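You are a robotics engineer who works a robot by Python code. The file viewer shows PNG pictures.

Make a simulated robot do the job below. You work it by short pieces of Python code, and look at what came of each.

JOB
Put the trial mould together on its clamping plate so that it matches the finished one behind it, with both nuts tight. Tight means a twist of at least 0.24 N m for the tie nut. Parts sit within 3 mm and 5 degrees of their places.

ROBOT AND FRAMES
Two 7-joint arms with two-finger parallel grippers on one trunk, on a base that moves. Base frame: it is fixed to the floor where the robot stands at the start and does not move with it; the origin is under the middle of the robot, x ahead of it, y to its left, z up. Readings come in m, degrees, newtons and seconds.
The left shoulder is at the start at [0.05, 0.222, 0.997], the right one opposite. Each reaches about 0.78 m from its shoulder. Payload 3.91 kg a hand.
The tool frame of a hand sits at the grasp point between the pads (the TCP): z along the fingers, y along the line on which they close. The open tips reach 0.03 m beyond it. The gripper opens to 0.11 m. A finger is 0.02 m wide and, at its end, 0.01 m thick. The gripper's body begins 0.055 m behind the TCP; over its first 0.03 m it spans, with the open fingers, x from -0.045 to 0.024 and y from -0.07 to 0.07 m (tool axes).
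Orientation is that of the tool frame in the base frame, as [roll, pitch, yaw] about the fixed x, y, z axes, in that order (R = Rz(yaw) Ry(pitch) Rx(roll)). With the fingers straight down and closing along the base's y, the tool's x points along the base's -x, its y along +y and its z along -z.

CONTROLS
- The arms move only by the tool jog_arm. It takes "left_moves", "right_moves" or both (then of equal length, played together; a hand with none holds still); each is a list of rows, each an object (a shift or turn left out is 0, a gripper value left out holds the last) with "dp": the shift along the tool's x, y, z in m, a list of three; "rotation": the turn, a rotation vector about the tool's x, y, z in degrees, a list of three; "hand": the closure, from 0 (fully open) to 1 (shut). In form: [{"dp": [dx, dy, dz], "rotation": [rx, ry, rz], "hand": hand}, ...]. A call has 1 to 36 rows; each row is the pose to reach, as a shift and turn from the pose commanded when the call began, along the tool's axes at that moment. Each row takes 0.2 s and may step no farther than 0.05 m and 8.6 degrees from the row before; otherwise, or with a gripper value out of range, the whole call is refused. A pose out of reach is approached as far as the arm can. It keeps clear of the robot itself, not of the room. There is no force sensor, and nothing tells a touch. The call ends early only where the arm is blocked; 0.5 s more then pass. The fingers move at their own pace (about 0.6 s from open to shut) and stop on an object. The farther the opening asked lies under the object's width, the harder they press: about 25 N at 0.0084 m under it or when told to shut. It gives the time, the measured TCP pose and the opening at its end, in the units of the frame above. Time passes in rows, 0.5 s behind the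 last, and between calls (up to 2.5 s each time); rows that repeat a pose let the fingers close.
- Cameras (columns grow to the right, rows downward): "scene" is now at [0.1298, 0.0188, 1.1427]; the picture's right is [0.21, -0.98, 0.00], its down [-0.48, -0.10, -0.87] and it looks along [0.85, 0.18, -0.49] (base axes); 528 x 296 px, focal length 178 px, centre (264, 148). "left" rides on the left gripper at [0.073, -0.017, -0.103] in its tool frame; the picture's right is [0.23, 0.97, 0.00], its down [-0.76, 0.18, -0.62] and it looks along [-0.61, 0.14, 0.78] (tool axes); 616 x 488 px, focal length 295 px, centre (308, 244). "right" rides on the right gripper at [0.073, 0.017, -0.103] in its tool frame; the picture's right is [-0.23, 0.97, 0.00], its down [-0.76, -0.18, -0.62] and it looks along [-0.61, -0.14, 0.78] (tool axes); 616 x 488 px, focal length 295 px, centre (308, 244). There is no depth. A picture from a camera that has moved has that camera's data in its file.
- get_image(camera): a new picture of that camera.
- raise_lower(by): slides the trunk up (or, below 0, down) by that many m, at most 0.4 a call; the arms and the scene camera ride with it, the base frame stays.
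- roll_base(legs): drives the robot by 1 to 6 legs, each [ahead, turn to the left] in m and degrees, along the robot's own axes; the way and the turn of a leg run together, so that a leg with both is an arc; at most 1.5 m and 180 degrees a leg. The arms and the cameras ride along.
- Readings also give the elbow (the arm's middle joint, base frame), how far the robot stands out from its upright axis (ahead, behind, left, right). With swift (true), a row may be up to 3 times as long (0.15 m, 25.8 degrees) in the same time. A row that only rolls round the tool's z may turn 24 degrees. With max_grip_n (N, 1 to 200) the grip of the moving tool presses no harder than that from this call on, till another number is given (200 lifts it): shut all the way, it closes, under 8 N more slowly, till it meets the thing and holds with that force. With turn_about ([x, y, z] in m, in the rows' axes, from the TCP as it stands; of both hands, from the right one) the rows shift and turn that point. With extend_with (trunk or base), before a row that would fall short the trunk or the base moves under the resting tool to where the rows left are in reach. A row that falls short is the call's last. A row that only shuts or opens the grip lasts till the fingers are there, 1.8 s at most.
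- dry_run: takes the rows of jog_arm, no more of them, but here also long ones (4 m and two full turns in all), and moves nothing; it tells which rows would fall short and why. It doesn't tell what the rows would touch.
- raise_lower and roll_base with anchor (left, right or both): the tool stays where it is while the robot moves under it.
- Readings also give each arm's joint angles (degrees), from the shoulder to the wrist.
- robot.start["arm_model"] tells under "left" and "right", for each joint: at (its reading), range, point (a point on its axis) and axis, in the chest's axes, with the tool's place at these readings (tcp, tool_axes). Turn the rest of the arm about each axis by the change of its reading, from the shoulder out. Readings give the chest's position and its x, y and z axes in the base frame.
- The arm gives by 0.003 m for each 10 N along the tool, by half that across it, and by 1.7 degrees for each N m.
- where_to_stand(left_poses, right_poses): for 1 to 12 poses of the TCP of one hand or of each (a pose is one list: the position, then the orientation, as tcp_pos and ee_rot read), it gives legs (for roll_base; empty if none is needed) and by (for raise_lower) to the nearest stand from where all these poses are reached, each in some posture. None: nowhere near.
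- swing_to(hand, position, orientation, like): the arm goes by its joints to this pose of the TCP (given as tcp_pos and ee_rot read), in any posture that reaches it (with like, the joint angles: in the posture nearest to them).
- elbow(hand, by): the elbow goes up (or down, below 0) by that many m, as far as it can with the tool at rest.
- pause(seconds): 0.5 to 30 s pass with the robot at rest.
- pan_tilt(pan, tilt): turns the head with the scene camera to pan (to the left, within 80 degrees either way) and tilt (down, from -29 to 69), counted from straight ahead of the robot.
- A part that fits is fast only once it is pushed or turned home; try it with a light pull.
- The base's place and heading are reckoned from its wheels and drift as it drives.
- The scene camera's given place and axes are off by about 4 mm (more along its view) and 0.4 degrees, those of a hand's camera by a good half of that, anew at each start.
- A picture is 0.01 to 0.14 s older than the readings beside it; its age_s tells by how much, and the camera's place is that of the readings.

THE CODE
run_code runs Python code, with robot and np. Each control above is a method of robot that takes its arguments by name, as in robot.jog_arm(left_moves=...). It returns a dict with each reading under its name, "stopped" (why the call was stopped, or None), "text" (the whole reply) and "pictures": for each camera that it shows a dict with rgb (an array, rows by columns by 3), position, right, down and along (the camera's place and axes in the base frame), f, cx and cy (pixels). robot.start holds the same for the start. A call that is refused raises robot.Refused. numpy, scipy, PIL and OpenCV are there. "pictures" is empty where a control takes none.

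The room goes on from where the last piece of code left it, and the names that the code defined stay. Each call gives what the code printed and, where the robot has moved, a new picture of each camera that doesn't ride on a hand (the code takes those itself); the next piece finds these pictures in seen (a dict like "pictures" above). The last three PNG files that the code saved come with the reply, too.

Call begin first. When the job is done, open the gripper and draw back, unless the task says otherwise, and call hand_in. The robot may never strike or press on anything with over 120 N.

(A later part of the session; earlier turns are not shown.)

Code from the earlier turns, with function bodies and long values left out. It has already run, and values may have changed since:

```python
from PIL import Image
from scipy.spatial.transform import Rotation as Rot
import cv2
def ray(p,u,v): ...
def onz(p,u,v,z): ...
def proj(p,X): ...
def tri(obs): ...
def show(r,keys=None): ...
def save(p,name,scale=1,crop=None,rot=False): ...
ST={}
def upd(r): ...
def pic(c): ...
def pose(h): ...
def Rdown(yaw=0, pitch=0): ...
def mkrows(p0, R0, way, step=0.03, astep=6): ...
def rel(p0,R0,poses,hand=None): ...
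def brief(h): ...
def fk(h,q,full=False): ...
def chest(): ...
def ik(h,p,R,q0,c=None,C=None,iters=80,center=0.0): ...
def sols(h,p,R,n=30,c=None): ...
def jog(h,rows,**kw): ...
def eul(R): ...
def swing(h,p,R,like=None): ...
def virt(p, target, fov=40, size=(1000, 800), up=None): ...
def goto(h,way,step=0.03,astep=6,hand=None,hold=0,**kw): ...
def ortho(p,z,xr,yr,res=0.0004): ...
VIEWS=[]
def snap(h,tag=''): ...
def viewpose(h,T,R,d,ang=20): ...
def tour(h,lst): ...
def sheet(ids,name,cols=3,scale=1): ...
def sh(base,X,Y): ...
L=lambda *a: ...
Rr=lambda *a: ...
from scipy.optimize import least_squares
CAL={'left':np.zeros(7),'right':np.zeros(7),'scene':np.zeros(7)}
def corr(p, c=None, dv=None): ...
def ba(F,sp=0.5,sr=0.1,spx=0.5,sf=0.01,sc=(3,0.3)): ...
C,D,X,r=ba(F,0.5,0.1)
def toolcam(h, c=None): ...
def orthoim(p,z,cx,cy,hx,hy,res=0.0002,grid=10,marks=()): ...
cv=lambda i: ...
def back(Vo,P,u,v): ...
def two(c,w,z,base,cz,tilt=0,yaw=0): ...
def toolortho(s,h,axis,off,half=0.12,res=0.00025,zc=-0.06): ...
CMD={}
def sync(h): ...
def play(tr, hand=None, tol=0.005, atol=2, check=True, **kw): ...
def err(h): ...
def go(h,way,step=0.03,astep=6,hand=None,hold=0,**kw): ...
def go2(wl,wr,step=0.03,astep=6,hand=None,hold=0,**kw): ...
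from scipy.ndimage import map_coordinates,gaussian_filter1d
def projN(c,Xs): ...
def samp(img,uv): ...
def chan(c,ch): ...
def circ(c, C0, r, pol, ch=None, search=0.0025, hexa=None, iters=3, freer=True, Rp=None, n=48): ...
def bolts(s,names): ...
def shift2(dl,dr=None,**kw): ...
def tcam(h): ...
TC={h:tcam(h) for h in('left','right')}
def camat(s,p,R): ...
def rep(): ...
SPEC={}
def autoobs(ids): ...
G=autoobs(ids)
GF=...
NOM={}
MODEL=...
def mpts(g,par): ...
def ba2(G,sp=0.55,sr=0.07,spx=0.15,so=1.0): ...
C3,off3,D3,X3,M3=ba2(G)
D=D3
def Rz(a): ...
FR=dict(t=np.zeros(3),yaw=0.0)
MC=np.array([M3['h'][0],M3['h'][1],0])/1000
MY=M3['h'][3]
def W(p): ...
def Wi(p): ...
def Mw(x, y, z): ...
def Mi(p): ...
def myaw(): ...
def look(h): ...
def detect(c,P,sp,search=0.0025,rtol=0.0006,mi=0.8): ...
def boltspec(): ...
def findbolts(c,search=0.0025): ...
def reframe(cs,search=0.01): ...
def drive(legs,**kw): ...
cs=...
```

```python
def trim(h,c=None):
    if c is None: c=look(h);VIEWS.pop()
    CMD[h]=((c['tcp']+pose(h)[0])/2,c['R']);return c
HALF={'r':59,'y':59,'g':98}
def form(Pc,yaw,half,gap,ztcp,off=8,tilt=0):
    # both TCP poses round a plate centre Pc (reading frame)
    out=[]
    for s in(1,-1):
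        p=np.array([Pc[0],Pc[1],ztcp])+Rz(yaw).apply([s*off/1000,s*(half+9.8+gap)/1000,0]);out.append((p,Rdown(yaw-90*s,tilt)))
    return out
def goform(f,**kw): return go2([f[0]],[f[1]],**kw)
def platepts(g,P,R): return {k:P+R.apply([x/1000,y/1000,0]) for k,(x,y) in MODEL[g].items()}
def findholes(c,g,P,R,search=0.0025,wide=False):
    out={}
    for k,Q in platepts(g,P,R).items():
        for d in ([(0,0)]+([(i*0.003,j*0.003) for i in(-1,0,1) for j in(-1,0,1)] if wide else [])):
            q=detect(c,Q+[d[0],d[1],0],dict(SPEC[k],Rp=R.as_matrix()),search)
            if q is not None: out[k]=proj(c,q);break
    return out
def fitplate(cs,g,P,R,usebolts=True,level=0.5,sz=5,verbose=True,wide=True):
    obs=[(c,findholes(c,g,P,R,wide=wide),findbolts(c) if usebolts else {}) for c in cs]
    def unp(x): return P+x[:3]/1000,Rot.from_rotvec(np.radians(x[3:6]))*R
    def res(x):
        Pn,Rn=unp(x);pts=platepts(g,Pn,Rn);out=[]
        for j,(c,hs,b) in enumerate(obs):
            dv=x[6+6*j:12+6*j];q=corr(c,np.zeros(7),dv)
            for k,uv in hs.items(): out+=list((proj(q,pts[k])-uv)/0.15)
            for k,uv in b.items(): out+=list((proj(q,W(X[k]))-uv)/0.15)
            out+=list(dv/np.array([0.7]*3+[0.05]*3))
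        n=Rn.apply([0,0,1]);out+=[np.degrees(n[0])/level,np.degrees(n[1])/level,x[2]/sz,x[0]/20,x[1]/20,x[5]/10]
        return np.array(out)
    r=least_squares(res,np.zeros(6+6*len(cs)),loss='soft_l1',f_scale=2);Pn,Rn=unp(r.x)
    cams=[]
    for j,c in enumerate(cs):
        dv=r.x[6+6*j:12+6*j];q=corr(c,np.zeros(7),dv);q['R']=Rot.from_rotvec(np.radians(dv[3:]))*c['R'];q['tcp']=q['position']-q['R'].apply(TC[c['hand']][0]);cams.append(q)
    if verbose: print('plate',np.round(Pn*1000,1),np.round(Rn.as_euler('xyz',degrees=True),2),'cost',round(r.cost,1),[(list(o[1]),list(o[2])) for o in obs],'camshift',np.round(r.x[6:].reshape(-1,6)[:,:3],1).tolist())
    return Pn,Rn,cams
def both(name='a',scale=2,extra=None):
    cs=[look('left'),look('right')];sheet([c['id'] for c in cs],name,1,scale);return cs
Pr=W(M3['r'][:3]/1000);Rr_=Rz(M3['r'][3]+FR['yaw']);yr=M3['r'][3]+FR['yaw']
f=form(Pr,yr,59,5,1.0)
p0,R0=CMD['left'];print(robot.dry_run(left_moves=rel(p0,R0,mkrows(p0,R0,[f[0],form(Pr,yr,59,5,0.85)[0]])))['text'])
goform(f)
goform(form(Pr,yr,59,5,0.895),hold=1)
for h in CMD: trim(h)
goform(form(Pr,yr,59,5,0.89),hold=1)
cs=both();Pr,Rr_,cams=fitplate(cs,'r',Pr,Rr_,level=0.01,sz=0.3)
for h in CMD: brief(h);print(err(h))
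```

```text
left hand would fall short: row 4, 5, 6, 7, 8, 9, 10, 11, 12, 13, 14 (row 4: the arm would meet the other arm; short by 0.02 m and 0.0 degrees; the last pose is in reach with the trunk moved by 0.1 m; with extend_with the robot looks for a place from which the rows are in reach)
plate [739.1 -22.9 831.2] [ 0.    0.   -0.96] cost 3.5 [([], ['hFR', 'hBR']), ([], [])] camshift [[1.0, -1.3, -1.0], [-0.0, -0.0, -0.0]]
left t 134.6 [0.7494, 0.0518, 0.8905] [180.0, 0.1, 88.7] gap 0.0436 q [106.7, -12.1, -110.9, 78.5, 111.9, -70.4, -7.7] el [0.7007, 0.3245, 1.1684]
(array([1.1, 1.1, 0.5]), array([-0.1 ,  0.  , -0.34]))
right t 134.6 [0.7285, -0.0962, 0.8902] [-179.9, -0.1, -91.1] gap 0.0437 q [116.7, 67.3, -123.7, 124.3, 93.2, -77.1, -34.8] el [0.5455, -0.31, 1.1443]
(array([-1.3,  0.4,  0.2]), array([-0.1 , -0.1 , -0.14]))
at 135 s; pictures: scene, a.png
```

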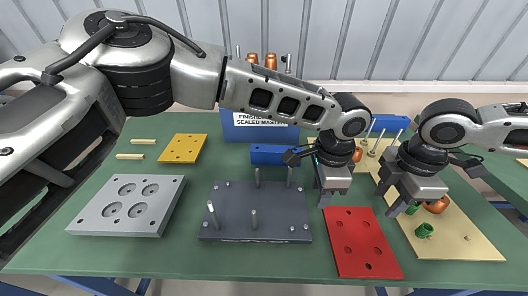

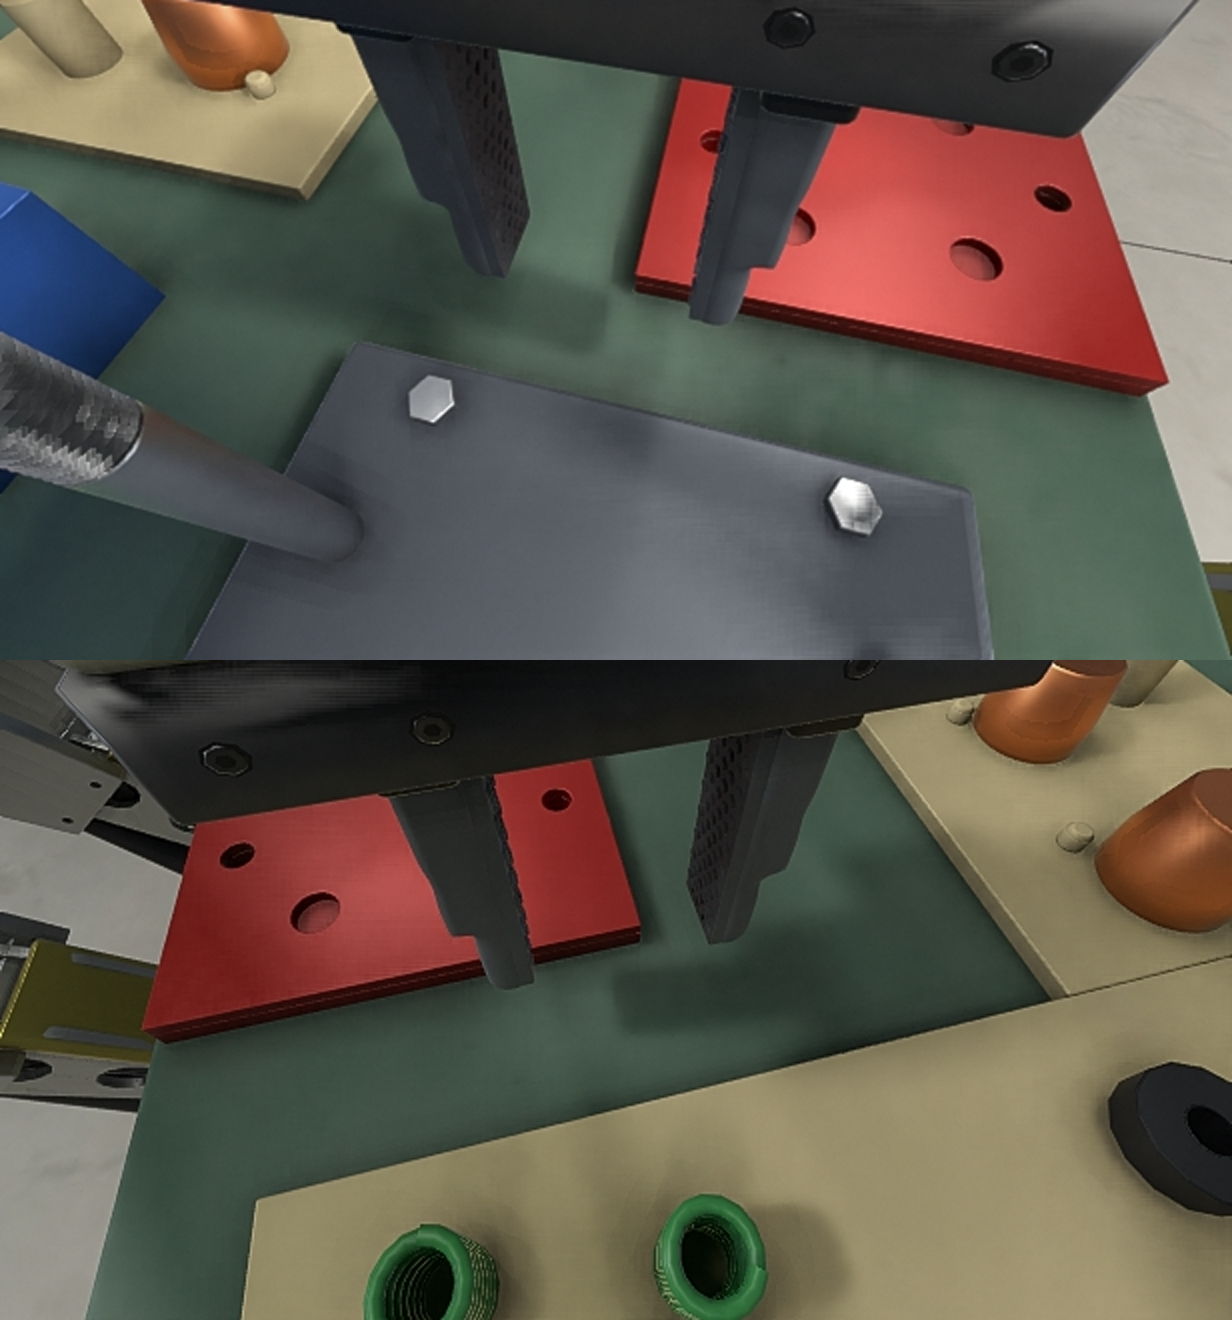

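```python
def shc(c,Xp,Yp,scale=2,row=0): return (616-Xp/scale,330-(Yp/scale-row*330))
a=onz(cs[0],*shc(cs[0],1052,198),0.8313);b=onz(cs[1],*shc(cs[1],556,799,2,1),0.8313);print(a,b)
Pn=(a+b)/2;yn=np.degrees(np.arctan2(*(b-a)[[1,0]]));print(Pn,yn)
Pr,Rr_,cams=fitplate(cs,'r',Pn,Rz(yn),level=0.3,sz=2)
print(onz(cs[0],*shc(cs[0],1160,430),0.8193),onz(cs[0],*shc(cs[0],1228,640),0.8193),onz(cs[1],*shc(cs[1],148,1070,2,1),0.8193))
save(pic('scene'),'a',3)
```

```text
[ 0.6125 -0.02    0.8313] [ 0.7253 -0.0212  0.8313]
[ 0.6689 -0.0206  0.8313] -0.5848245100990093
plate [670.3 -21.  831.5] [ 0.03  0.04 -0.92] cost 4.9 [(['rF', 'rFL'], ['hFR', 'hBR']), (['rF', 'rB', 'rFR'], [])] camshift [[1.0, -1.3, -1.0], [0.8, 0.1, -0.1]]
[0.5938 0.0478 0.8193] [0.5948 0.0943 0.8193] [ 0.5918 -0.0851  0.8193]
at 135 s; pictures: a.png
```

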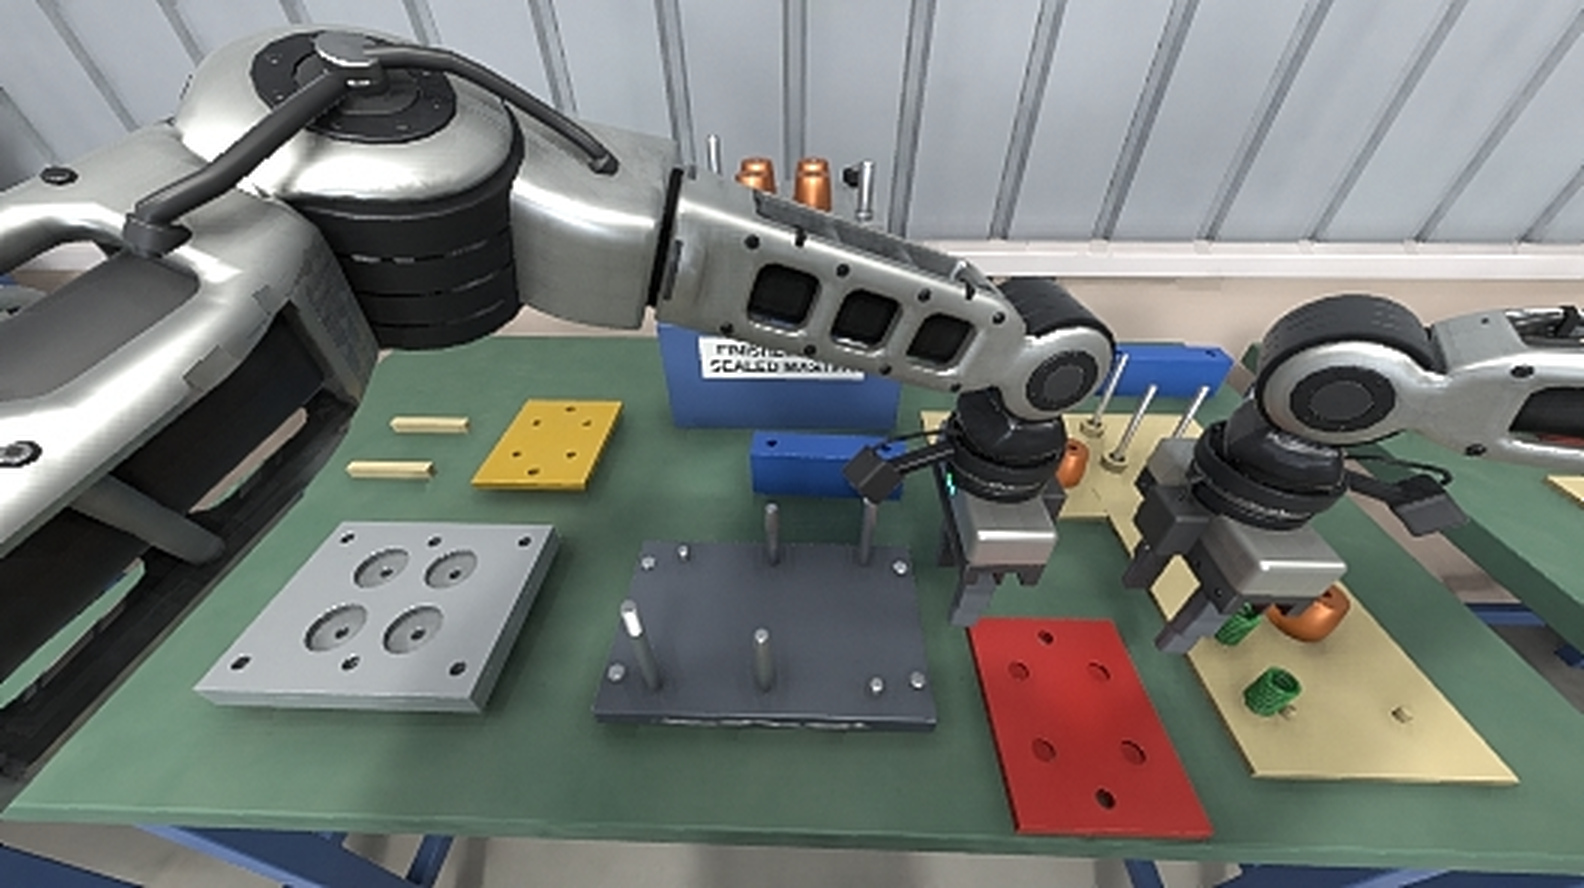

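```python
def dry2(fs):
    a={h+'_moves':rel(*CMD[h],[f[i] for f in fs]) for i,h in enumerate(('left','right'))}
    print(robot.dry_run(**a)['text'])
yr=Rr_.as_euler('xyz',degrees=True)[2]
dry2([form(Pr,yr,59,5,0.89),form(Pr,yr,59,-5,0.852),form(Pr,yr,59,-5,0.96),form(Mw(0,0,0),myaw(),59,-5,0.99)])
goform(form(Pr,yr,59,5,0.885),hold=1)
for h in CMD: trim(h)
goform(form(Pr,yr,59,5,0.872),hold=1)
cs=both();Pr,Rr_,cams=fitplate(cs,'r',Pr,Rr_,level=0.01,sz=0.3)
for h in CMD: brief(h);print(err(h))
```

```text
every row is in reach
plate [670.  -21.1 831.5] [ 0.    0.   -0.84] cost 2.2 [(['rB', 'rBL'], ['hFR', 'hBR']), ([], [])] camshift [[1.5, 0.1, 0.3], [0.0, 0.0, 0.0]]
left t 136.3 [0.6796, 0.0529, 0.8719] [-179.6, 0.1, 89.3] gap 0.0436 q [108.6, -13.3, -111.9, 92.0, 109.5, -64.3, 6.1] el [0.6956, 0.3121, 1.1795]
(array([ 0.1,  0.3, -0.1]), array([-0.09,  0.4 ,  0.22]))
right t 136.3 [0.6604, -0.0949, 0.8731] [179.6, 0.3, -91.2] gap 0.0437 q [112.0, 77.9, -122.0, 138.3, 85.7, -79.6, -29.0] el [0.5023, -0.3317, 1.114]
(array([-0.7, -0.2,  1.1]), array([ 0.31,  0.39, -0.27]))
at 136 s; pictures: scene, a.png
```

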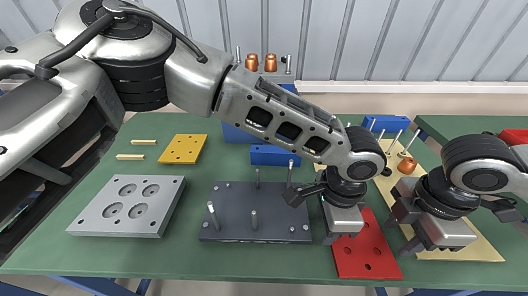

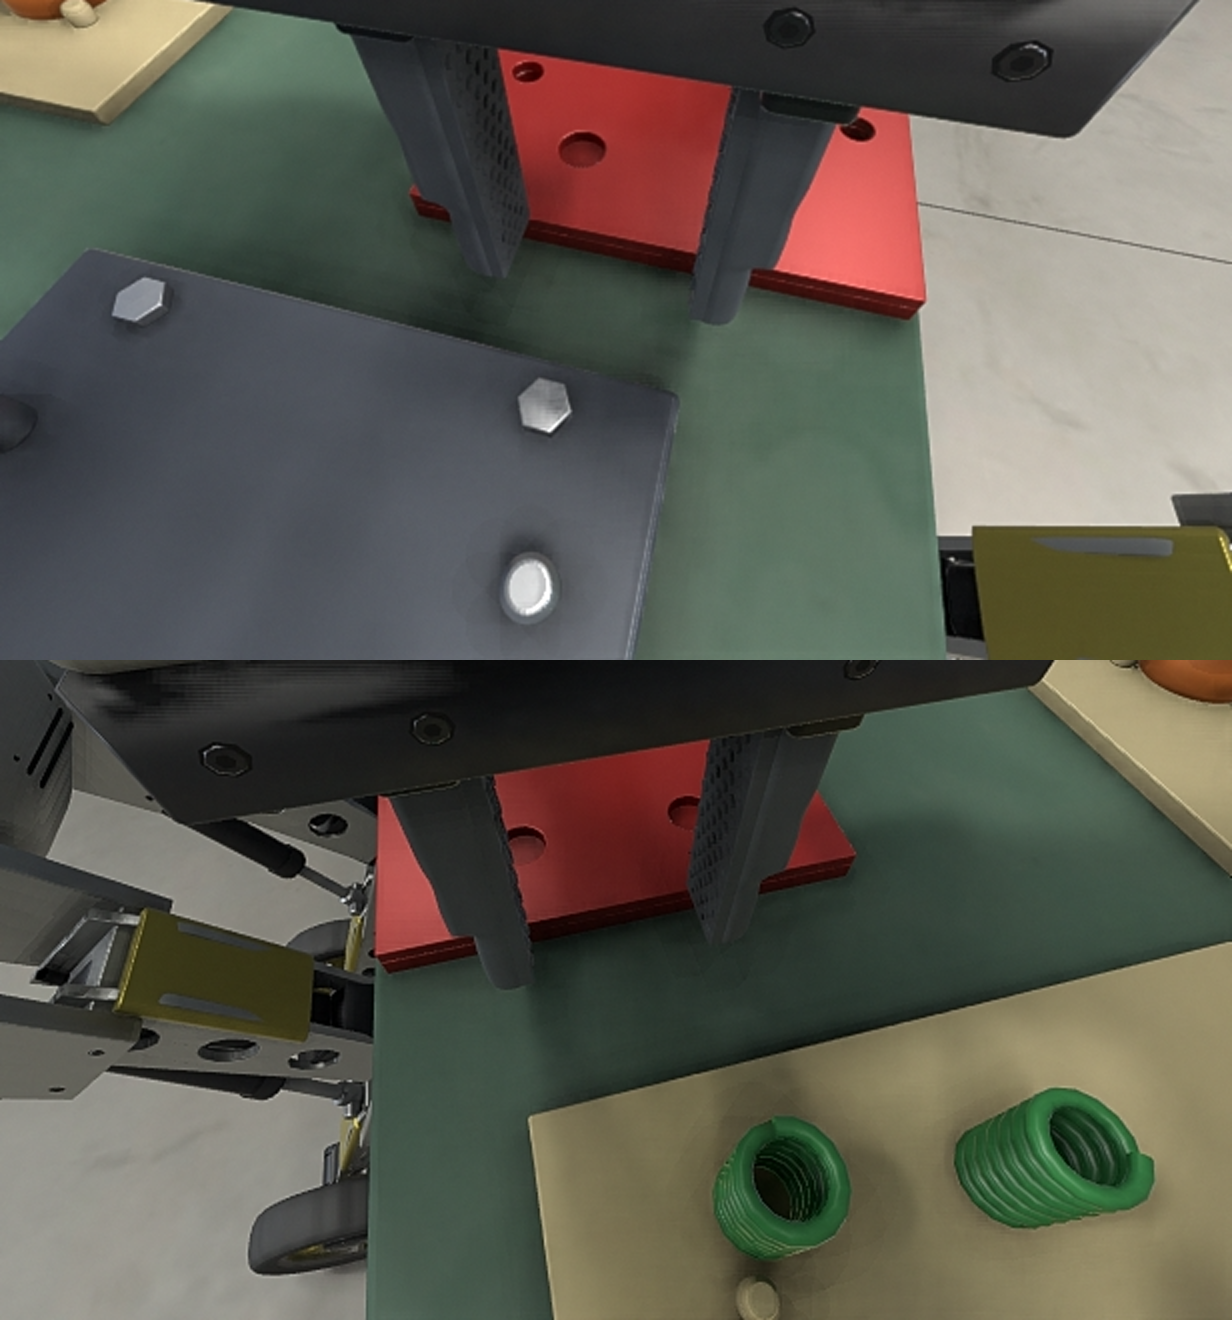

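```python
def gmask(h,gap,dil=5):
    o,M=TC[h];c=dict(position=o,right=M[:,0],down=M[:,1],along=M[:,2],f=295.3,cx=308,cy=244);m=np.zeros((488,616),'u1')
    def box(xs,ys,zs):
        pts=projN(c,np.array([[x,y,z] for x in xs for y in ys for z in zs]));cv2.fillConvexPoly(m,cv2.convexHull(np.round(pts-0.5).astype('i4')),1)
    g=gap/2+0.0005
    for s in(-1,1):
        box((-0.0102,0.0102),(s*g,s*(g+0.011)),(-0.002,0.0297));box((-0.0115,0.0115),(s*g,s*(g+0.0155)),(-0.056,-0.001))
    box((-0.023,0.0227),(-0.055,0.055),(-0.0545,-0.085));m[380:]=1
    return cv2.dilate(m,np.ones((dil,dil),'u1'))
def look(h):
    s=snap(h);s['gap']=ST[h+'_finger_gap'];c=corr(s);c['R']=Rot.from_matrix(np.array([c['right'],c['down'],c['along']]).T@TC[h][1].T);c['tcp']=c['position']-c['R'].apply(TC[h][0]);c['mask']=gmask(h,s['gap']);return c
def circ(c,C0,r,pol,ch=None,search=0.0025,hexa=None,iters=3,freer=True,Rp=None,n=48):
    img=chan(c,ch);C0=np.array(C0,float);th=np.arange(n)*2*np.pi/n
    ex,ey=(np.array([1.,0,0]),np.array([0,1.,0])) if Rp is None else (Rp[:,0],Rp[:,1])
    U=np.outer(np.cos(th),ex)+np.outer(np.sin(th),ey)
    sh_=np.ones(n) if hexa is None else np.cos(np.pi/6)/np.cos((th-hexa)%(np.pi/3)-np.pi/6)
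    for it in range(iters):
        s=min(search/(1+0.5*it),r*0.8);t=np.linspace(-s,s,41)
        uv=projN(c,C0+U[:,None,:]*(r*sh_[:,None]+t)[...,None])
        vis=np.ones(n,bool)
        if 'mask' in c: vis=samp(c['mask'].astype(float),uv[:,8:33]).max(1)<0.5
        if vis.mean()<0.4: return C0,r,9,0
        fr=freer and vis.mean()>0.8
        g=-pol*gaussian_filter1d(samp(img,uv),2,axis=1,order=1,mode='nearest')
        if 'mask' in c: g=g*(samp(c['mask'].astype(float),uv)<0.5)
        g=np.clip(g,0,None);k=g.argmax(1);gm=g.max(1)
        gg=np.clip(g-0.5*gm[:,None],0,None)*(np.abs(t[None]-t[k][:,None])<0.0012)
        off=(gg*t).sum(1)/(gg.sum(1)+1e-9)
        w0=np.clip(gm/(np.percentile(gm[vis],70)+1e-9),0,1)*((k>0)&(k<40))*vis
        A=np.c_[np.cos(th),np.sin(th),sh_*fr];w=w0.copy()
        for _ in range(6):
            x=np.linalg.lstsq(A*w[:,None],off*w,rcond=None)[0];e=off-A@x
            w=w0/np.sqrt(1+(e/0.0003)**2)
        C0=C0+x[0]*ex+x[1]*ey;r=r+x[2]*fr
    ok=(np.abs(e)<0.0005)&(w0>0.3)
    return C0,r,1000*np.sqrt(np.mean(e[ok]**2)) if ok.any() else 9,ok.sum()/vis.sum()
for k,sp in SPEC.items():
    if sp['r']==0.0055: sp['r']=0.0054
    if sp['r']==0.0075: sp['r']=0.0074
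for h in CMD: trim(h)
goform(form(Pr,yr,59,4,0.8525),step=0.01,hold=1)
for h in CMD: trim(h)
goform(form(Pr,yr,59,1,0.8525),step=0.002,hold=1)
cs=both();Pr,Rr_,cams=fitplate(cs,'r',Pr,Rr_,level=0.01,sz=0.3)
def relto(P,R,cams):
    for c in cams:
        print('  ',c['hand'],'tip centre in plate frame',np.round(R.inv().apply(c['tcp']+c['R'].apply([0,0,0.0295])-P)*1000,1),'rot',np.round((R.inv()*c['R']*Rdown(-90 if c['hand']=='left' else 90).inv()).as_rotvec(degrees=True),2),'cmd err',*err(c['hand']))
relto(Pr,Rr_,cams)
```

```text
plate [670.2 -20.8 831.4] [-0.    0.   -0.81] cost 2.1 [(['rBL'], ['hFR', 'hBR']), (['rFR', 'rBR'], [])] camshift [[0.2, 0.9, -0.9], [-0.1, 0.5, -0.0]]
   left tip centre in plate frame [ 8.4 69.3 -9.2] rot [ 0.01 -0.19 -0.4 ] cmd err [-0.4  1.1  0.5] [-0.1  -0.1  -0.17]
   right tip centre in plate frame [ -6.7 -69.4  -7.8] rot [-0.24 -0.18 -0.25] cmd err [0.4 1.3 0. ] [-0.2  -0.1  -0.27]
at 138 s; pictures: scene, a.png
```

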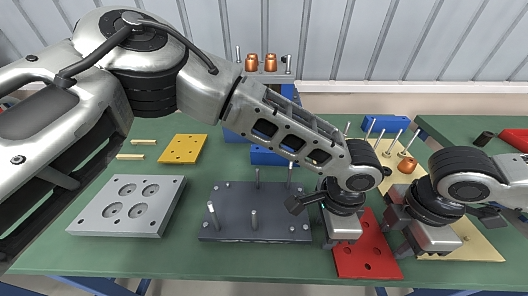

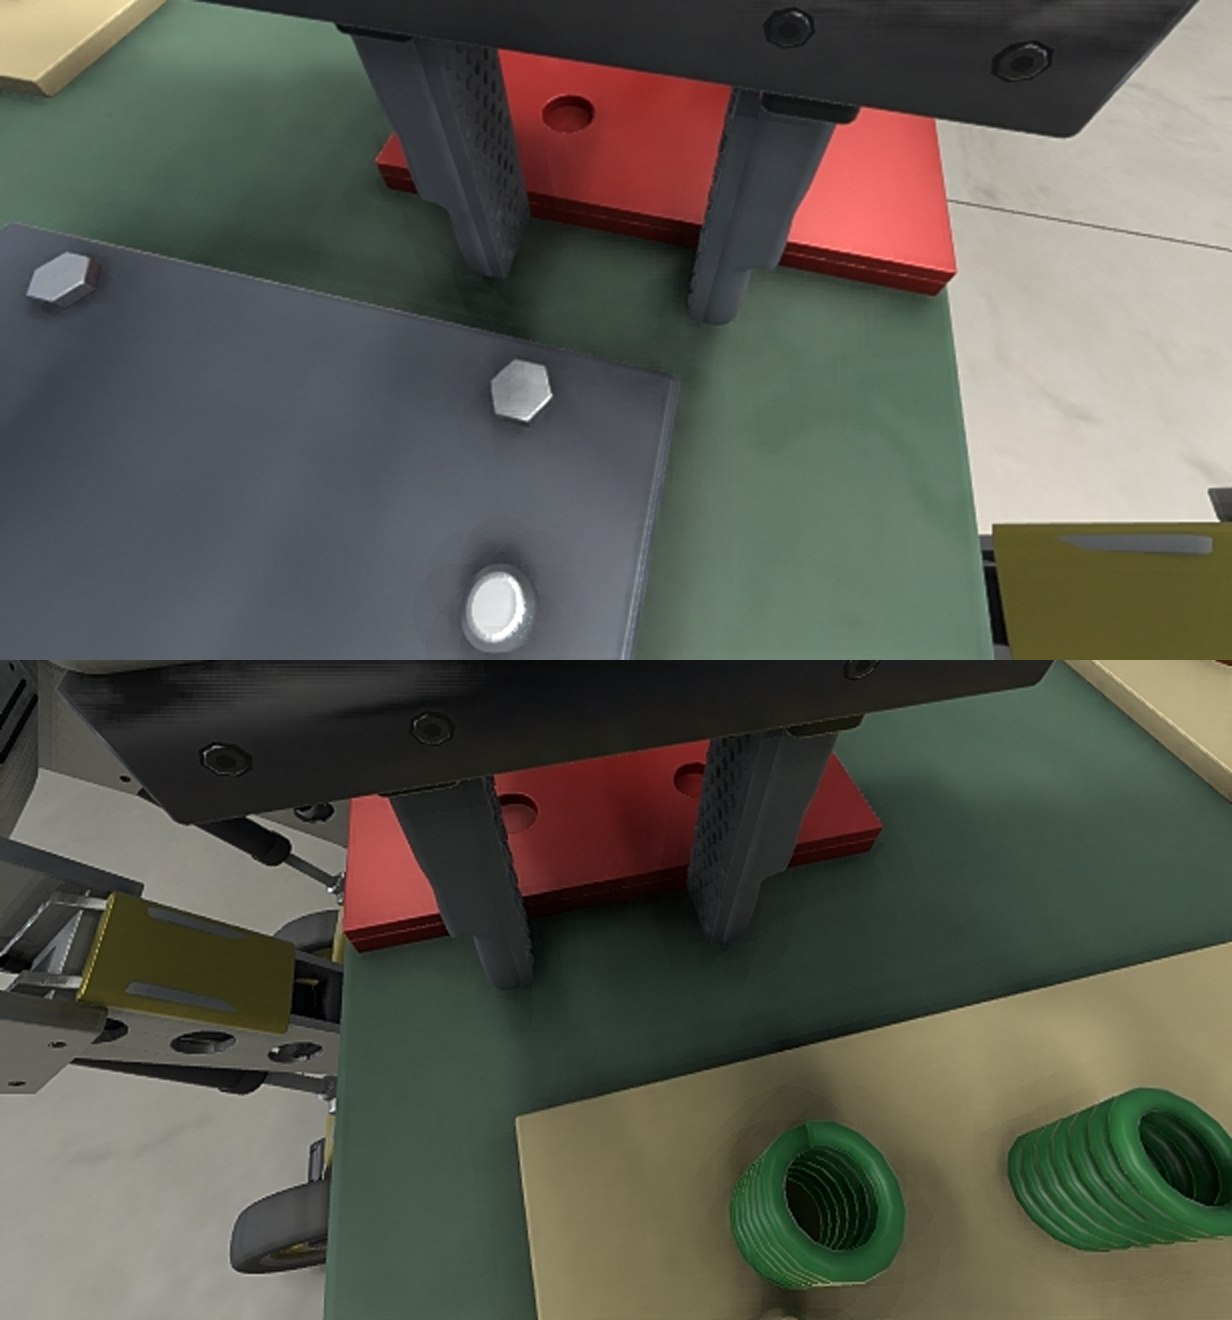

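```python
DIM={'r':[73,59,12],'y':[73,59,9],'g':[78,98,24]}
def edgepts(c,A,B,P,R,n=24,sr=4,minG=4):
    t=np.linspace(0.04,0.96,n)[:,None];Lp=(np.array(A)*(1-t)+np.array(B)*t)/1000;Pw=P+R.apply(Lp)
    if ((Pw-c['position'])@c['along']).min()<0.02: return []
    uv=projN(c,Pw);d=uv[-1]-uv[0];d/=np.linalg.norm(d);nn=np.array([-d[1],d[0]])
    s=np.linspace(-sr,sr,8*sr+1);S=uv[:,None]+s[None,:,None]*nn
    ok=(S[...,0].min(1)>2)&(S[...,0].max(1)<614)&(S[...,1].min(1)>2)&(S[...,1].max(1)<380)
    if 'mask' in c: ok&=samp(c['mask'].astype(float),S).max(1)<0.5
    g=0
    for k in range(3):
        im=c['rgb'][...,k].astype(float);pr=sum(samp(im,S+d*o) for o in(-1,0,1))/3
        g=g+(gaussian_filter1d(pr,2,axis=1,order=1,mode='nearest')*4)**2
    g=np.sqrt(g);k=g.argmax(1);gm=g.max(1);gg=np.clip(g-0.5*gm[:,None],0,None)*(np.abs(s[None]-s[k][:,None])<1.6)
    off=(gg*s).sum(1)/(gg.sum(1)+1e-9);ok&=(gm>minG)&(k>1)&(k<len(s)-2)
    return [(Lp[i],nn,uv[i]+off[i]*nn) for i in range(n) if ok[i]]
def silh(c,g,P,R,dim=None,sr=4):
    # silhouette edges of the plate's box as seen from c
    a,b,t=dim or DIM[g];o=R.inv().apply(c['position']-P)*1000;out={}
    for nm,(A,B,vis) in dict(B=((a,-b),(a,b),o[0]>a),F=((-a,-b),(-a,b),o[0]<-a),L=((-a,b),(a,b),o[1]>b),R=((-a,-b),(a,-b),o[1]<-b)).items():
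        z=-t if vis else 0
        out[nm+('b' if vis else 't')]=edgepts(c,(*A,z),(*B,z),P,R,sr=sr)
    return out
for g,ids in(('r',[9,10,17,7]),('y',[3,4,5]),('g',[0,1,2])):
    P=M3[g][:3]/1000;R=Rz(M3[g][3])
    for i in ids:
        c=cv(i);c['mask']=gmask(c['hand'],0.11);res={}
        for nm,e in silh(c,g,P,R).items():
            if len(e)<6: continue
            v=[]
            for Lp,nn,m in e:
                q=R.inv().apply(onz(c,*m,P[2]+Lp[2])-P)*1000;v.append(abs(q[0] if nm[0] in'BF' else q[1]))
            res[nm]=(len(v),round(float(np.median(v)),2),round(float(np.std(v)),2))
        print(g,i,res)
```

```text
r 9 {'Bt': (24, 72.89, 0.03), 'Fb': (24, 71.01, 0.08), 'Lt': (24, 59.42, 0.06), 'Rt': (24, 58.63, 0.03)}
r 10 {'Fb': (24, 71.52, 0.22), 'Lb': (17, 58.81, 0.04), 'Rt': (24, 58.71, 0.07)}
r 17 {'Bt': (9, 73.07, 0.02), 'Fb': (23, 71.88, 0.07), 'Lt': (24, 59.45, 0.05), 'Rb': (24, 56.92, 0.1)}
r 7 {'Bt': (16, 73.15, 0.05), 'Fb': (13, 71.32, 0.32), 'Lb': (19, 58.17, 0.08), 'Rt': (17, 59.29, 0.06)}
y 3 {'Bt': (24, 73.14, 0.04), 'Fb': (24, 70.7, 0.1), 'Lt': (24, 58.54, 0.07), 'Rb': (24, 56.74, 0.05)}
y 4 {'Bt': (24, 73.08, 0.09), 'Fb': (24, 72.64, 0.05), 'Lt': (24, 58.61, 0.04), 'Rb': (24, 59.14, 0.1)}
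y 5 {'Bt': (17, 73.2, 0.16), 'Fb': (21, 72.46, 0.09), 'Lt': (18, 58.6, 0.07), 'Rb': (16, 59.11, 2.58)}
g 0 {'Bt': (23, 78.17, 0.08), 'Fb': (24, 77.72, 0.04), 'Lt': (13, 97.62, 0.04), 'Rt': (24, 98.43, 0.05)}
g 1 {'Bt': (17, 78.08, 0.09), 'Fb': (24, 77.72, 0.04), 'Lt': (24, 97.49, 0.06), 'Rt': (24, 98.36, 0.03)}
g 2 {'Bt': (20, 78.19, 0.04), 'Ft': (15, 77.79, 0.02), 'Lt': (15, 97.67, 0.08), 'Rb': (24, 98.15, 0.13)}
at 138 s; pictures: none, as the robot has not moved
```

```python
OFF={'left':off3/1000,'right':-off3/1000}
def look(h):
    s=snap(h);s['gap']=ST[h+'_finger_gap'];c=corr(s);c['position']=c['position']+OFF[h]
    c['R']=Rot.from_matrix(np.array([c['right'],c['down'],c['along']]).T@TC[h][1].T);c['tcp']=c['position']-c['R'].apply(TC[h][0]);c['mask']=gmask(h,s['gap']);return c
def cv(i):
    c=corr(VIEWS[i],dv=D.get(i));c['position']=c['position']+OFF[c['hand']];return c
def topedges(c,g,P,R,sr=4):
    return {k:v for k,v in silh(c,g,P,R,sr=sr).items() if k[1]=='t'}
def fitplate(cs,g,P,R,usebolts=True,level=0.5,sz=5,verbose=True,wide=True,passes=2,sxy=20):
    P00,R00=P,R;cams=cs;x0=np.zeros(6+6*len(cs));bs=[findbolts(c) if usebolts else {} for c in cs]
    def unp(x): return P00+x[:3]/1000,Rot.from_rotvec(np.radians(x[3:6]))*R00
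    for ps in range(passes):
        obs=[]
        for c,b in zip(cams,bs):
            e=sum(topedges(c,g,P,R,sr=7 if ps==0 else 3).values(),[])
            obs.append((findholes(c,g,P,R,wide=wide and ps==0),b,[np.array([q[i] for q in e]) for i in range(3)] if e else None))
        def res(x):
            Pn,Rn=unp(x);pts=platepts(g,Pn,Rn);out=[]
            for j,(hs,b,e) in enumerate(obs):
                dv=x[6+6*j:12+6*j];q=corr(cs[j],np.zeros(7),dv)
                for k,uv in hs.items(): out+=list((proj(q,pts[k])-uv)/0.2)
                for k,uv in b.items(): out+=list((proj(q,W(X[k]))-uv)/0.2)
                if e is not None: out+=list(((projN(q,Pn+Rn.apply(e[0]))-e[2])*e[1]).sum(1)/0.5)
                out+=list(dv/np.array([0.7]*3+[0.05]*3))
            n=Rn.apply([0,0,1]);out+=[np.degrees(n[0])/level,np.degrees(n[1])/level,x[2]/sz,x[0]/sxy,x[1]/sxy,x[5]/10]
            return np.array(out)
        r=least_squares(res,x0,loss='soft_l1',f_scale=1.5);x0=r.x;P,R=unp(r.x);cams=[]
        for j,c in enumerate(cs):
            dv=r.x[6+6*j:12+6*j];q=corr(c,np.zeros(7),dv);q['R']=Rot.from_rotvec(np.radians(dv[3:]))*c['R'];q['tcp']=q['position']-q['R'].apply(TC[c['hand']][0]);cams.append(q)
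    if verbose:
        sd=np.sqrt(np.diag(np.linalg.inv(r.jac.T@r.jac)))[:6]
        print('plate',np.round(P*1000,1),np.round(R.as_euler('xyz',degrees=True),2),'sd',np.round(sd,2),'cost',round(r.cost,1),[(list(o[0]),list(o[1]),0 if o[2] is None else len(o[2][0])) for o in obs],'camshift',np.round(r.x[6:].reshape(-1,6)[:,:3],1).tolist())
    return P,R,cams
def lookboth(): return [look('left'),look('right')]
Pr,Rr_,cams=fitplate(lookboth(),'r',Pr,Rr_,level=0.01,sz=0.3);relto(Pr,Rr_,cams)
uy=Rz(yr).apply([0,1,0])
for i in range(3):
    shift2(-uy*0.0013,uy*0.0013,hold=1,tol=0.008)
    Pr,Rr_,cams=fitplate(lookboth(),'r',Pr,Rr_,level=0.2,sz=0.3);relto(Pr,Rr_,cams)
```

```text
plate [670.2 -21.3 830.9] [-0.   -0.   -1.06] sd [0.18 0.24 0.24 0.01 0.01 0.19] cost 12.1 [(['rBL'], ['hFR', 'hBR'], 9), (['rFR', 'rBR'], [], 12)] camshift [[0.3, 0.5, -0.8], [-0.2, 0.4, -0.5]]
   left tip centre in plate frame [ 7.9 69.9 -8.5] rot [-0.   -0.16 -0.17] cmd err [-0.4  1.1  0.5] [-0.1  -0.1  -0.17]
   right tip centre in plate frame [ -6.5 -69.4  -7.8] rot [-0.24 -0.17  0.  ] cmd err [0.4 1.3 0. ] [-0.2  -0.1  -0.27]
plate [669.9 -20.3 831. ] [-0.07 -0.11 -1.52] sd [0.22 0.31 0.21 0.19 0.17 0.29] cost 8.4 [(['rBL'], ['hFR', 'hBR'], 9), (['rBR'], [], 12)] camshift [[-0.3, -0.3, 0.9], [0.2, -0.2, -0.9]]
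   left tip centre in plate frame [ 7.9 69.3 -8.9] rot [0.29 0.01 0.29] cmd err [-0.1  2.6  0.2] [ 0.3  -0.11 -0.28]
   right tip centre in plate frame [ -6.2 -69.7  -8.4] rot [-0.27 -0.16  0.43] cmd err [ 1.6  1.4 -0.1] [-0.4  -0.19 -0.27]
plate [670.2 -20.2 830.9] [-0.05 -0.13 -1.43] sd [0.2  0.29 0.21 0.19 0.16 0.21] cost 13.1 [(['rBL'], ['hFR', 'hBR'], 9), (['rFR', 'rBR'], [], 12)] camshift [[0.7, -0.5, -0.7], [0.4, -0.3, -0.1]]
   left tip centre in plate frame [ 7.9 69.4 -9. ] rot [ 0.64 -0.04  0.27] cmd err [-0.   3.8  0.1] [ 0.5  -0.01 -0.28]
   right tip centre in plate frame [ -6.1 -69.5  -8.4] rot [-0.45  0.13  0.32] cmd err [ 1.8  0.3 -0.1] [-0.5   0.01 -0.28]
plate [670.1 -20.  831. ] [ 0.   -0.05 -1.65] sd [0.22 0.31 0.21 0.18 0.16 0.3 ] cost 9.5 [(['rBL'], ['hFR', 'hBR'], 9), (['rBR'], [], 12)] camshift [[0.7, -0.7, -0.3], [0.5, -0.3, -0.5]]
   left tip centre in plate frame [ 7.8 69.3 -9. ] rot [ 0.9  -0.1   0.47] cmd err [0.1 5.  0.1] [ 0.9  -0.12 -0.28]
   right tip centre in plate frame [ -6.1 -69.8  -8.3] rot [-0.86  0.03  0.46] cmd err [ 1.7 -0.8  0. ] [-1.    0.02 -0.18]
at 140 s; pictures: scene
```

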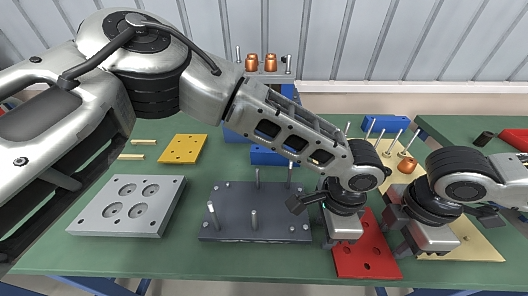

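```python
shift2(-uy*0.001,uy*0.001,hold=1,tol=0.009)
shift2([0,0,0.006],step=0.002,hold=2,tol=0.009)
Pr,Rr_,cams=fitplate(lookboth(),'r',Pr+[0,0,0.004],Rr_,level=0.5,sz=3);relto(Pr,Rr_,cams)
upd(robot.pause(seconds=3))
cs=both();Pr,Rr_,cams=fitplate(cs,'r',Pr,Rr_,level=0.5,sz=3);relto(Pr,Rr_,cams)
```

```text
plate [670.6 -20.4 835.5] [-0.01  0.03 -1.59] sd [0.43 0.75 0.71 0.45 0.3  0.34] cost 7.5 [([], ['hFR', 'hBR'], 9), (['rBR'], [], 12)] camshift [[-0.6, -0.6, -0.9], [-0.2, 0.0, 0.1]]
   left tip centre in plate frame [ 7.6 69.3 -9.5] rot [ 1.23 -0.23  0.29] cmd err [-0.7  5.3 -2.8] [ 1.4  -0.23 -0.48]
   right tip centre in plate frame [ -6.2 -69.8  -8.2] rot [-1.05 -0.    0.28] cmd err [-0.3 -2.3 -2.1] [-1.1   0.02 -0.48]
plate [670.4 -20.5 835. ] [-0.14 -0.   -1.56] sd [0.26 0.39 0.3  0.37 0.26 0.31] cost 7.8 [(['rBL'], ['hFR', 'hBR'], 9), (['rBR'], [], 12)] camshift [[-0.4, -0.6, -0.9], [-0.4, -0.1, -0.2]]
   left tip centre in plate frame [ 7.9 69.4 -8.9] rot [ 1.35 -0.2   0.25] cmd err [-0.7  5.3 -2.8] [ 1.4  -0.23 -0.48]
   right tip centre in plate frame [ -6.2 -69.8  -8.2] rot [-0.92  0.02  0.24] cmd err [-0.3 -2.3 -2.2] [-1.1   0.02 -0.48]
at 145 s; pictures: scene, a.png
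```

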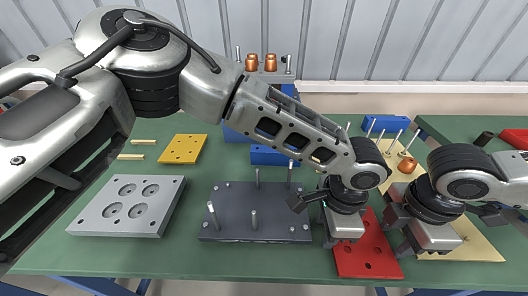

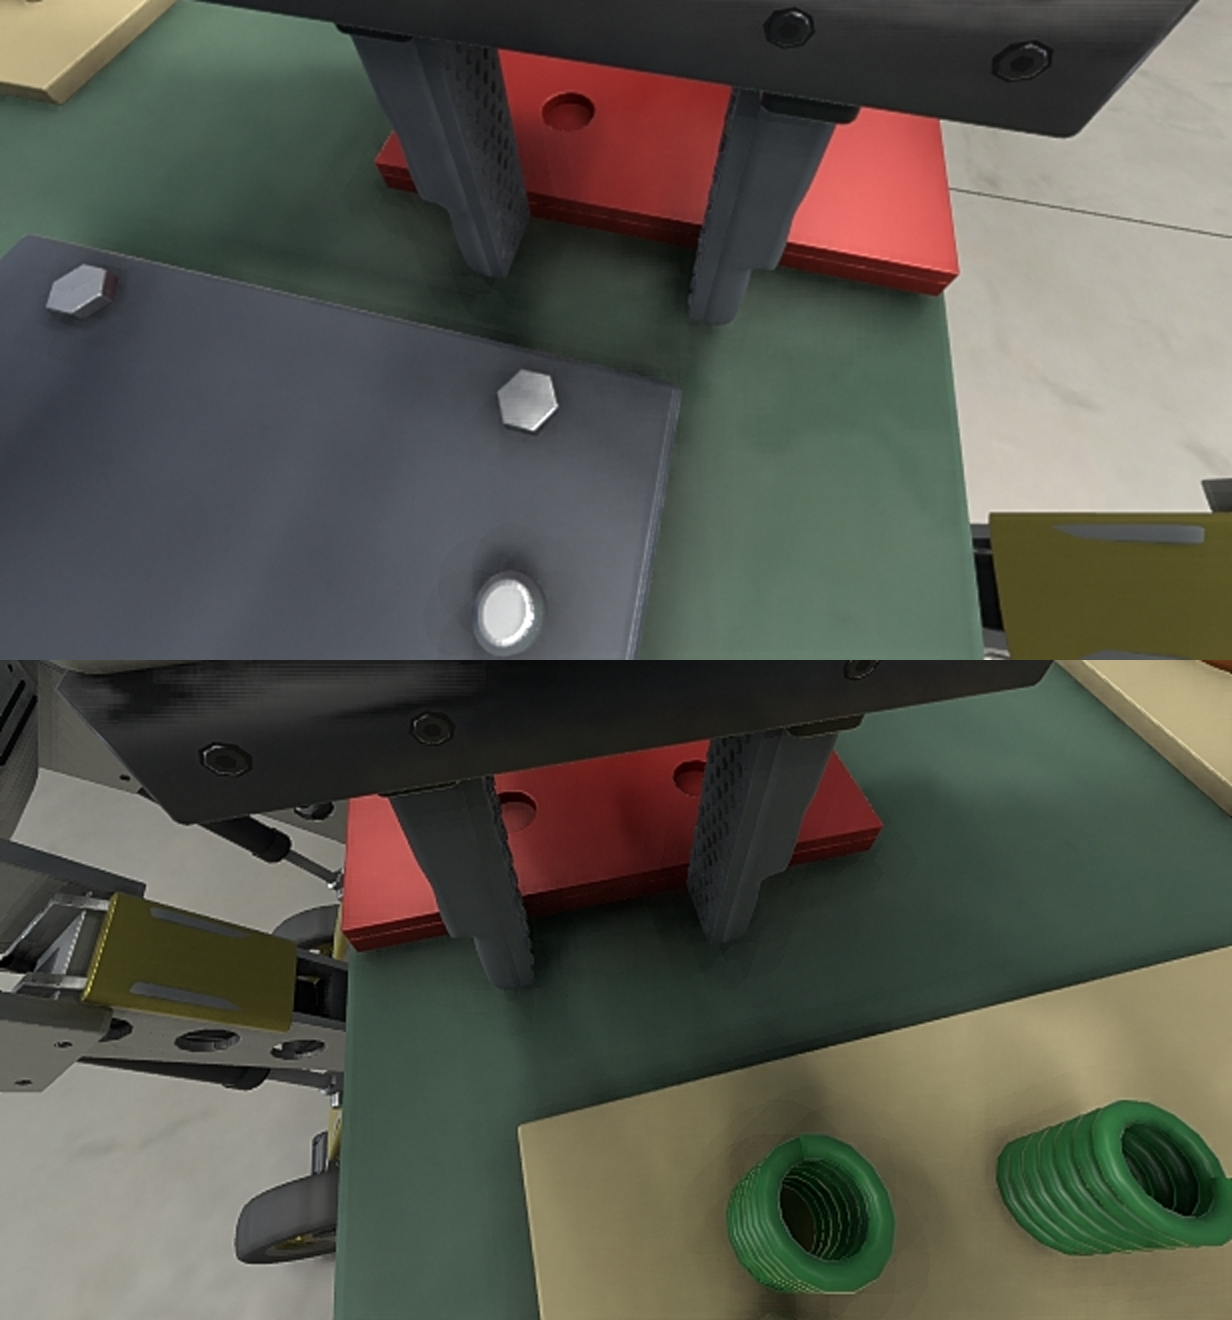

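```python
def smooth2(d,vmax=0.008,rot=None,about=None,hold=1,dry=False,**kw):
    # move both hands rigidly by d (and rotvec rot, deg, about the point about), eased
    d=np.array(d,float);rv=np.radians(np.array(rot if rot is not None else [0,0,0],float))
    n=max(1,int(np.ceil(1.5*max(np.linalg.norm(d),np.linalg.norm(rv)*0.15)/vmax)));tr={}
    for h in('left','right'):
        p,R=CMD[h];c=np.array(about) if about is not None else p;tr[h]=[]
        for i in range(1,n+1):
            s=i/n;s=s*s*(3-2*s);Q=Rot.from_rotvec(rv*s);tr[h].append((c+Q.apply(p-c)+d*s,Q*R))
        tr[h]+=[tr[h][-1]]*hold
    if dry:
        print(robot.dry_run(**{h+'_moves':rel(*CMD[h],tr[h][:36]) for h in tr})['text']);return
    kw.setdefault('tol',0.013);kw.setdefault('atol',3.5)
    return play(tr,**kw)
def status(g,P,R,**kw):
    P,R,cams=fitplate(lookboth(),g,P,R,**kw);relto(P,R,cams);return P,R,cams
shift2(-uy*0.0006,uy*0.0006,hold=1,tol=0.01)
for dz in(0.03,0.05,0.05):
    smooth2([0,0,dz],dry=True)
    smooth2([0,0,dz]);Pr,Rr_,cams=status('r',Pr+[0,0,dz],Rr_,level=0.5,sz=3)
    for h in CMD: brief(h)
```

```text
every row is in reach
plate [670.9 -19.5 864.9] [ 0.11  0.21 -1.76] sd [0.5  0.75 0.77 0.45 0.31 0.35] cost 7.6 [([], ['hFR', 'hBR'], 9), (['rBR'], [], 12)] camshift [[0.3, 0.0, 0.4], [0.9, -0.0, -0.3]]
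   left tip centre in plate frame [ 7.8 69.2 -8.8] rot [ 1.26 -0.5   0.33] cmd err [ 0.9  5.4 -2.6] [ 1.3  -0.23 -0.48]
   right tip centre in plate frame [ -6.2 -69.9  -8.2] rot [-1.25 -0.13  0.27] cmd err [ 1.3 -1.9 -2.9] [-1.1   0.12 -0.38]
left t 147.5 [0.68, 0.0485, 0.8859] [179.8, -1.3, 88.6] gap 0.0436 q [110.1, -14.3, -110.2, 90.7, 111.0, -67.3, 5.3] el [0.6898, 0.3117, 1.187]
right t 147.5 [0.6623, -0.0872, 0.8856] [179.9, -1.1, -91.3] gap 0.0435 q [112.2, 75.6, -118.9, 139.1, 87.6, -82.2, -25.9] el [0.5131, -0.3281, 1.1208]
every row is in reach
plate [670.8 -19.1 914.5] [ 0.13  0.17 -1.59] sd [0.47 0.75 0.73 0.46 0.31 0.34] cost 4.6 [([], ['hFR', 'hBR'], 9), (['rBR'], [], 12)] camshift [[-0.3, -0.9, -0.3], [0.5, -0.0, -0.2]]
   left tip centre in plate frame [ 8.1 68.  -8.4] rot [ 1.42 -0.4   0.15] cmd err [ 0.7  5.8 -2.2] [ 1.59 -0.43 -0.48]
   right tip centre in plate frame [ -6.4 -69.8  -8.1] rot [-1.43 -0.08  0.07] cmd err [-0.5 -3.1 -1.8] [-1.3   0.23 -0.68]
left t 150.0 [0.6798, 0.0489, 0.9363] [179.6, -1.6, 88.6] gap 0.0436 q [114.5, -12.5, -104.8, 90.3, 115.0, -72.8, 3.7] el [0.685, 0.3176, 1.2121]
right t 150.0 [0.6605, -0.0884, 0.9367] [179.8, -1.3, -91.6] gap 0.0435 q [117.9, 76.2, -112.4, 138.9, 97.4, -89.5, -26.9] el [0.507, -0.3266, 1.1307]
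every row is in reach
plate [671.5 -21.1 966. ] [-0.09  0.07 -1.62] sd [0.47 0.75 0.73 0.45 0.3  0.34] cost 1.5 [([], ['hFR', 'hBR'], 8), (['rBR'], [], 12)] camshift [[0.5, -0.5, 0.2], [0.2, -0.0, -0.2]]
   left tip centre in plate frame [  7.3  70.5 -10.5] rot [ 1.59 -0.35  0.25] cmd err [-0.4  6.1 -2.8] [ 1.5  -0.23 -0.58]
   right tip centre in plate frame [ -6.2 -69.6  -7.7] rot [-1.25  0.02  0.23] cmd err [ 1.4 -2.1 -1.2] [-1.3   0.13 -0.58]
left t 152.6 [0.6787, 0.0492, 0.9857] [179.8, -1.5, 88.5] gap 0.0436 q [118.8, -10.8, -100.0, 88.7, 119.2, -78.2, 1.9] el [0.6787, 0.3276, 1.2326]
right t 152.6 [0.6624, -0.0874, 0.9873] [179.9, -1.3, -91.5] gap 0.0435 q [127.7, 74.5, -110.3, 136.3, 107.9, -95.5, -27.6] el [0.5063, -0.3242, 1.1504]
at 153 s; pictures: scene
```

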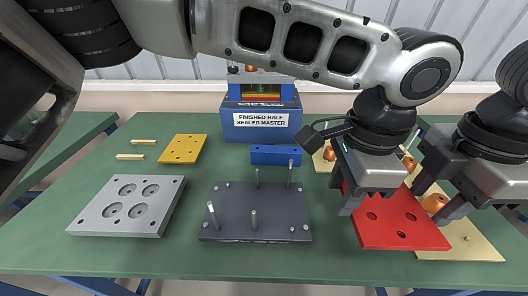

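```python
d=Mw(0,0,0)-Pr;d[2]=0
smooth2(d,vmax=0.012,dry=True)
for i in range(2):
    smooth2(d/2,vmax=0.012);Pr,Rr_,cams=status('r',Pr+d/2,Rr_,level=0.5,sz=3)
for h in CMD: brief(h)
print(Mi(Pr),myaw())
sheet([c['id'] for c in cams],'a',1,2)
```

```text
every row is in reach
plate [703.3  89.1 965.3] [ 0.34  0.43 -1.49] sd [0.27 0.4  0.55 0.45 0.3  0.31] cost 2.9 [(['rBL'], [], 9), (['rBR'], ['hFR'], 12)] camshift [[-0.3, -0.8, -0.8], [0.7, 0.1, 0.4]]
   left tip centre in plate frame [ 8.1 69.5 -8.8] rot [ 1.04 -0.62  0.16] cmd err [-1.   4.3 -2.6] [ 1.5  -0.23 -0.38]
   right tip centre in plate frame [ -6.1 -69.6  -7.9] rot [-1.63 -0.2   0.19] cmd err [-0.6 -2.7 -1.2] [-1.29  0.43 -0.38]
plate [736.7 198.7 965.1] [ 0.78  0.6  -1.48] sd [0.14 0.18 0.31 0.36 0.18 0.13] cost 5.3 [(['rBL'], ['hFL', 'hBL'], 9), (['rFR', 'rBR'], ['hFR', 'hBR'], 12)] camshift [[0.7, 0.2, -0.7], [0.8, 0.2, 0.3]]
   left tip centre in plate frame [ 8.2 69.2 -8.9] rot [ 0.47 -0.65  0.02] cmd err [ 0.5  4.4 -2. ] [ 1.4  -0.23 -0.48]
   right tip centre in plate frame [ -6.3 -69.9  -7.6] rot [-2.17 -0.41  0.1 ] cmd err [ 0.4 -3.2 -2.3] [-1.4   0.23 -0.38]
left t 159.2 [0.7458, 0.2671, 0.9865] [179.8, -1.4, 88.6] gap 0.0436 q [119.8, 29.8, -107.8, 112.0, 112.8, -80.4, -15.8] el [0.656, 0.5346, 1.2237]
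right t 159.2 [0.7277, 0.1312, 0.9862] [179.8, -1.4, -91.3] gap 0.0435 q [118.6, 23.6, -104.9, 111.6, 113.7, -80.0, -6.1] el [0.6761, -0.1397, 1.2261]
[ -0.9923   0.1778 965.221 ] -1.2385814163872397
at 159 s; pictures: scene, a.png
```

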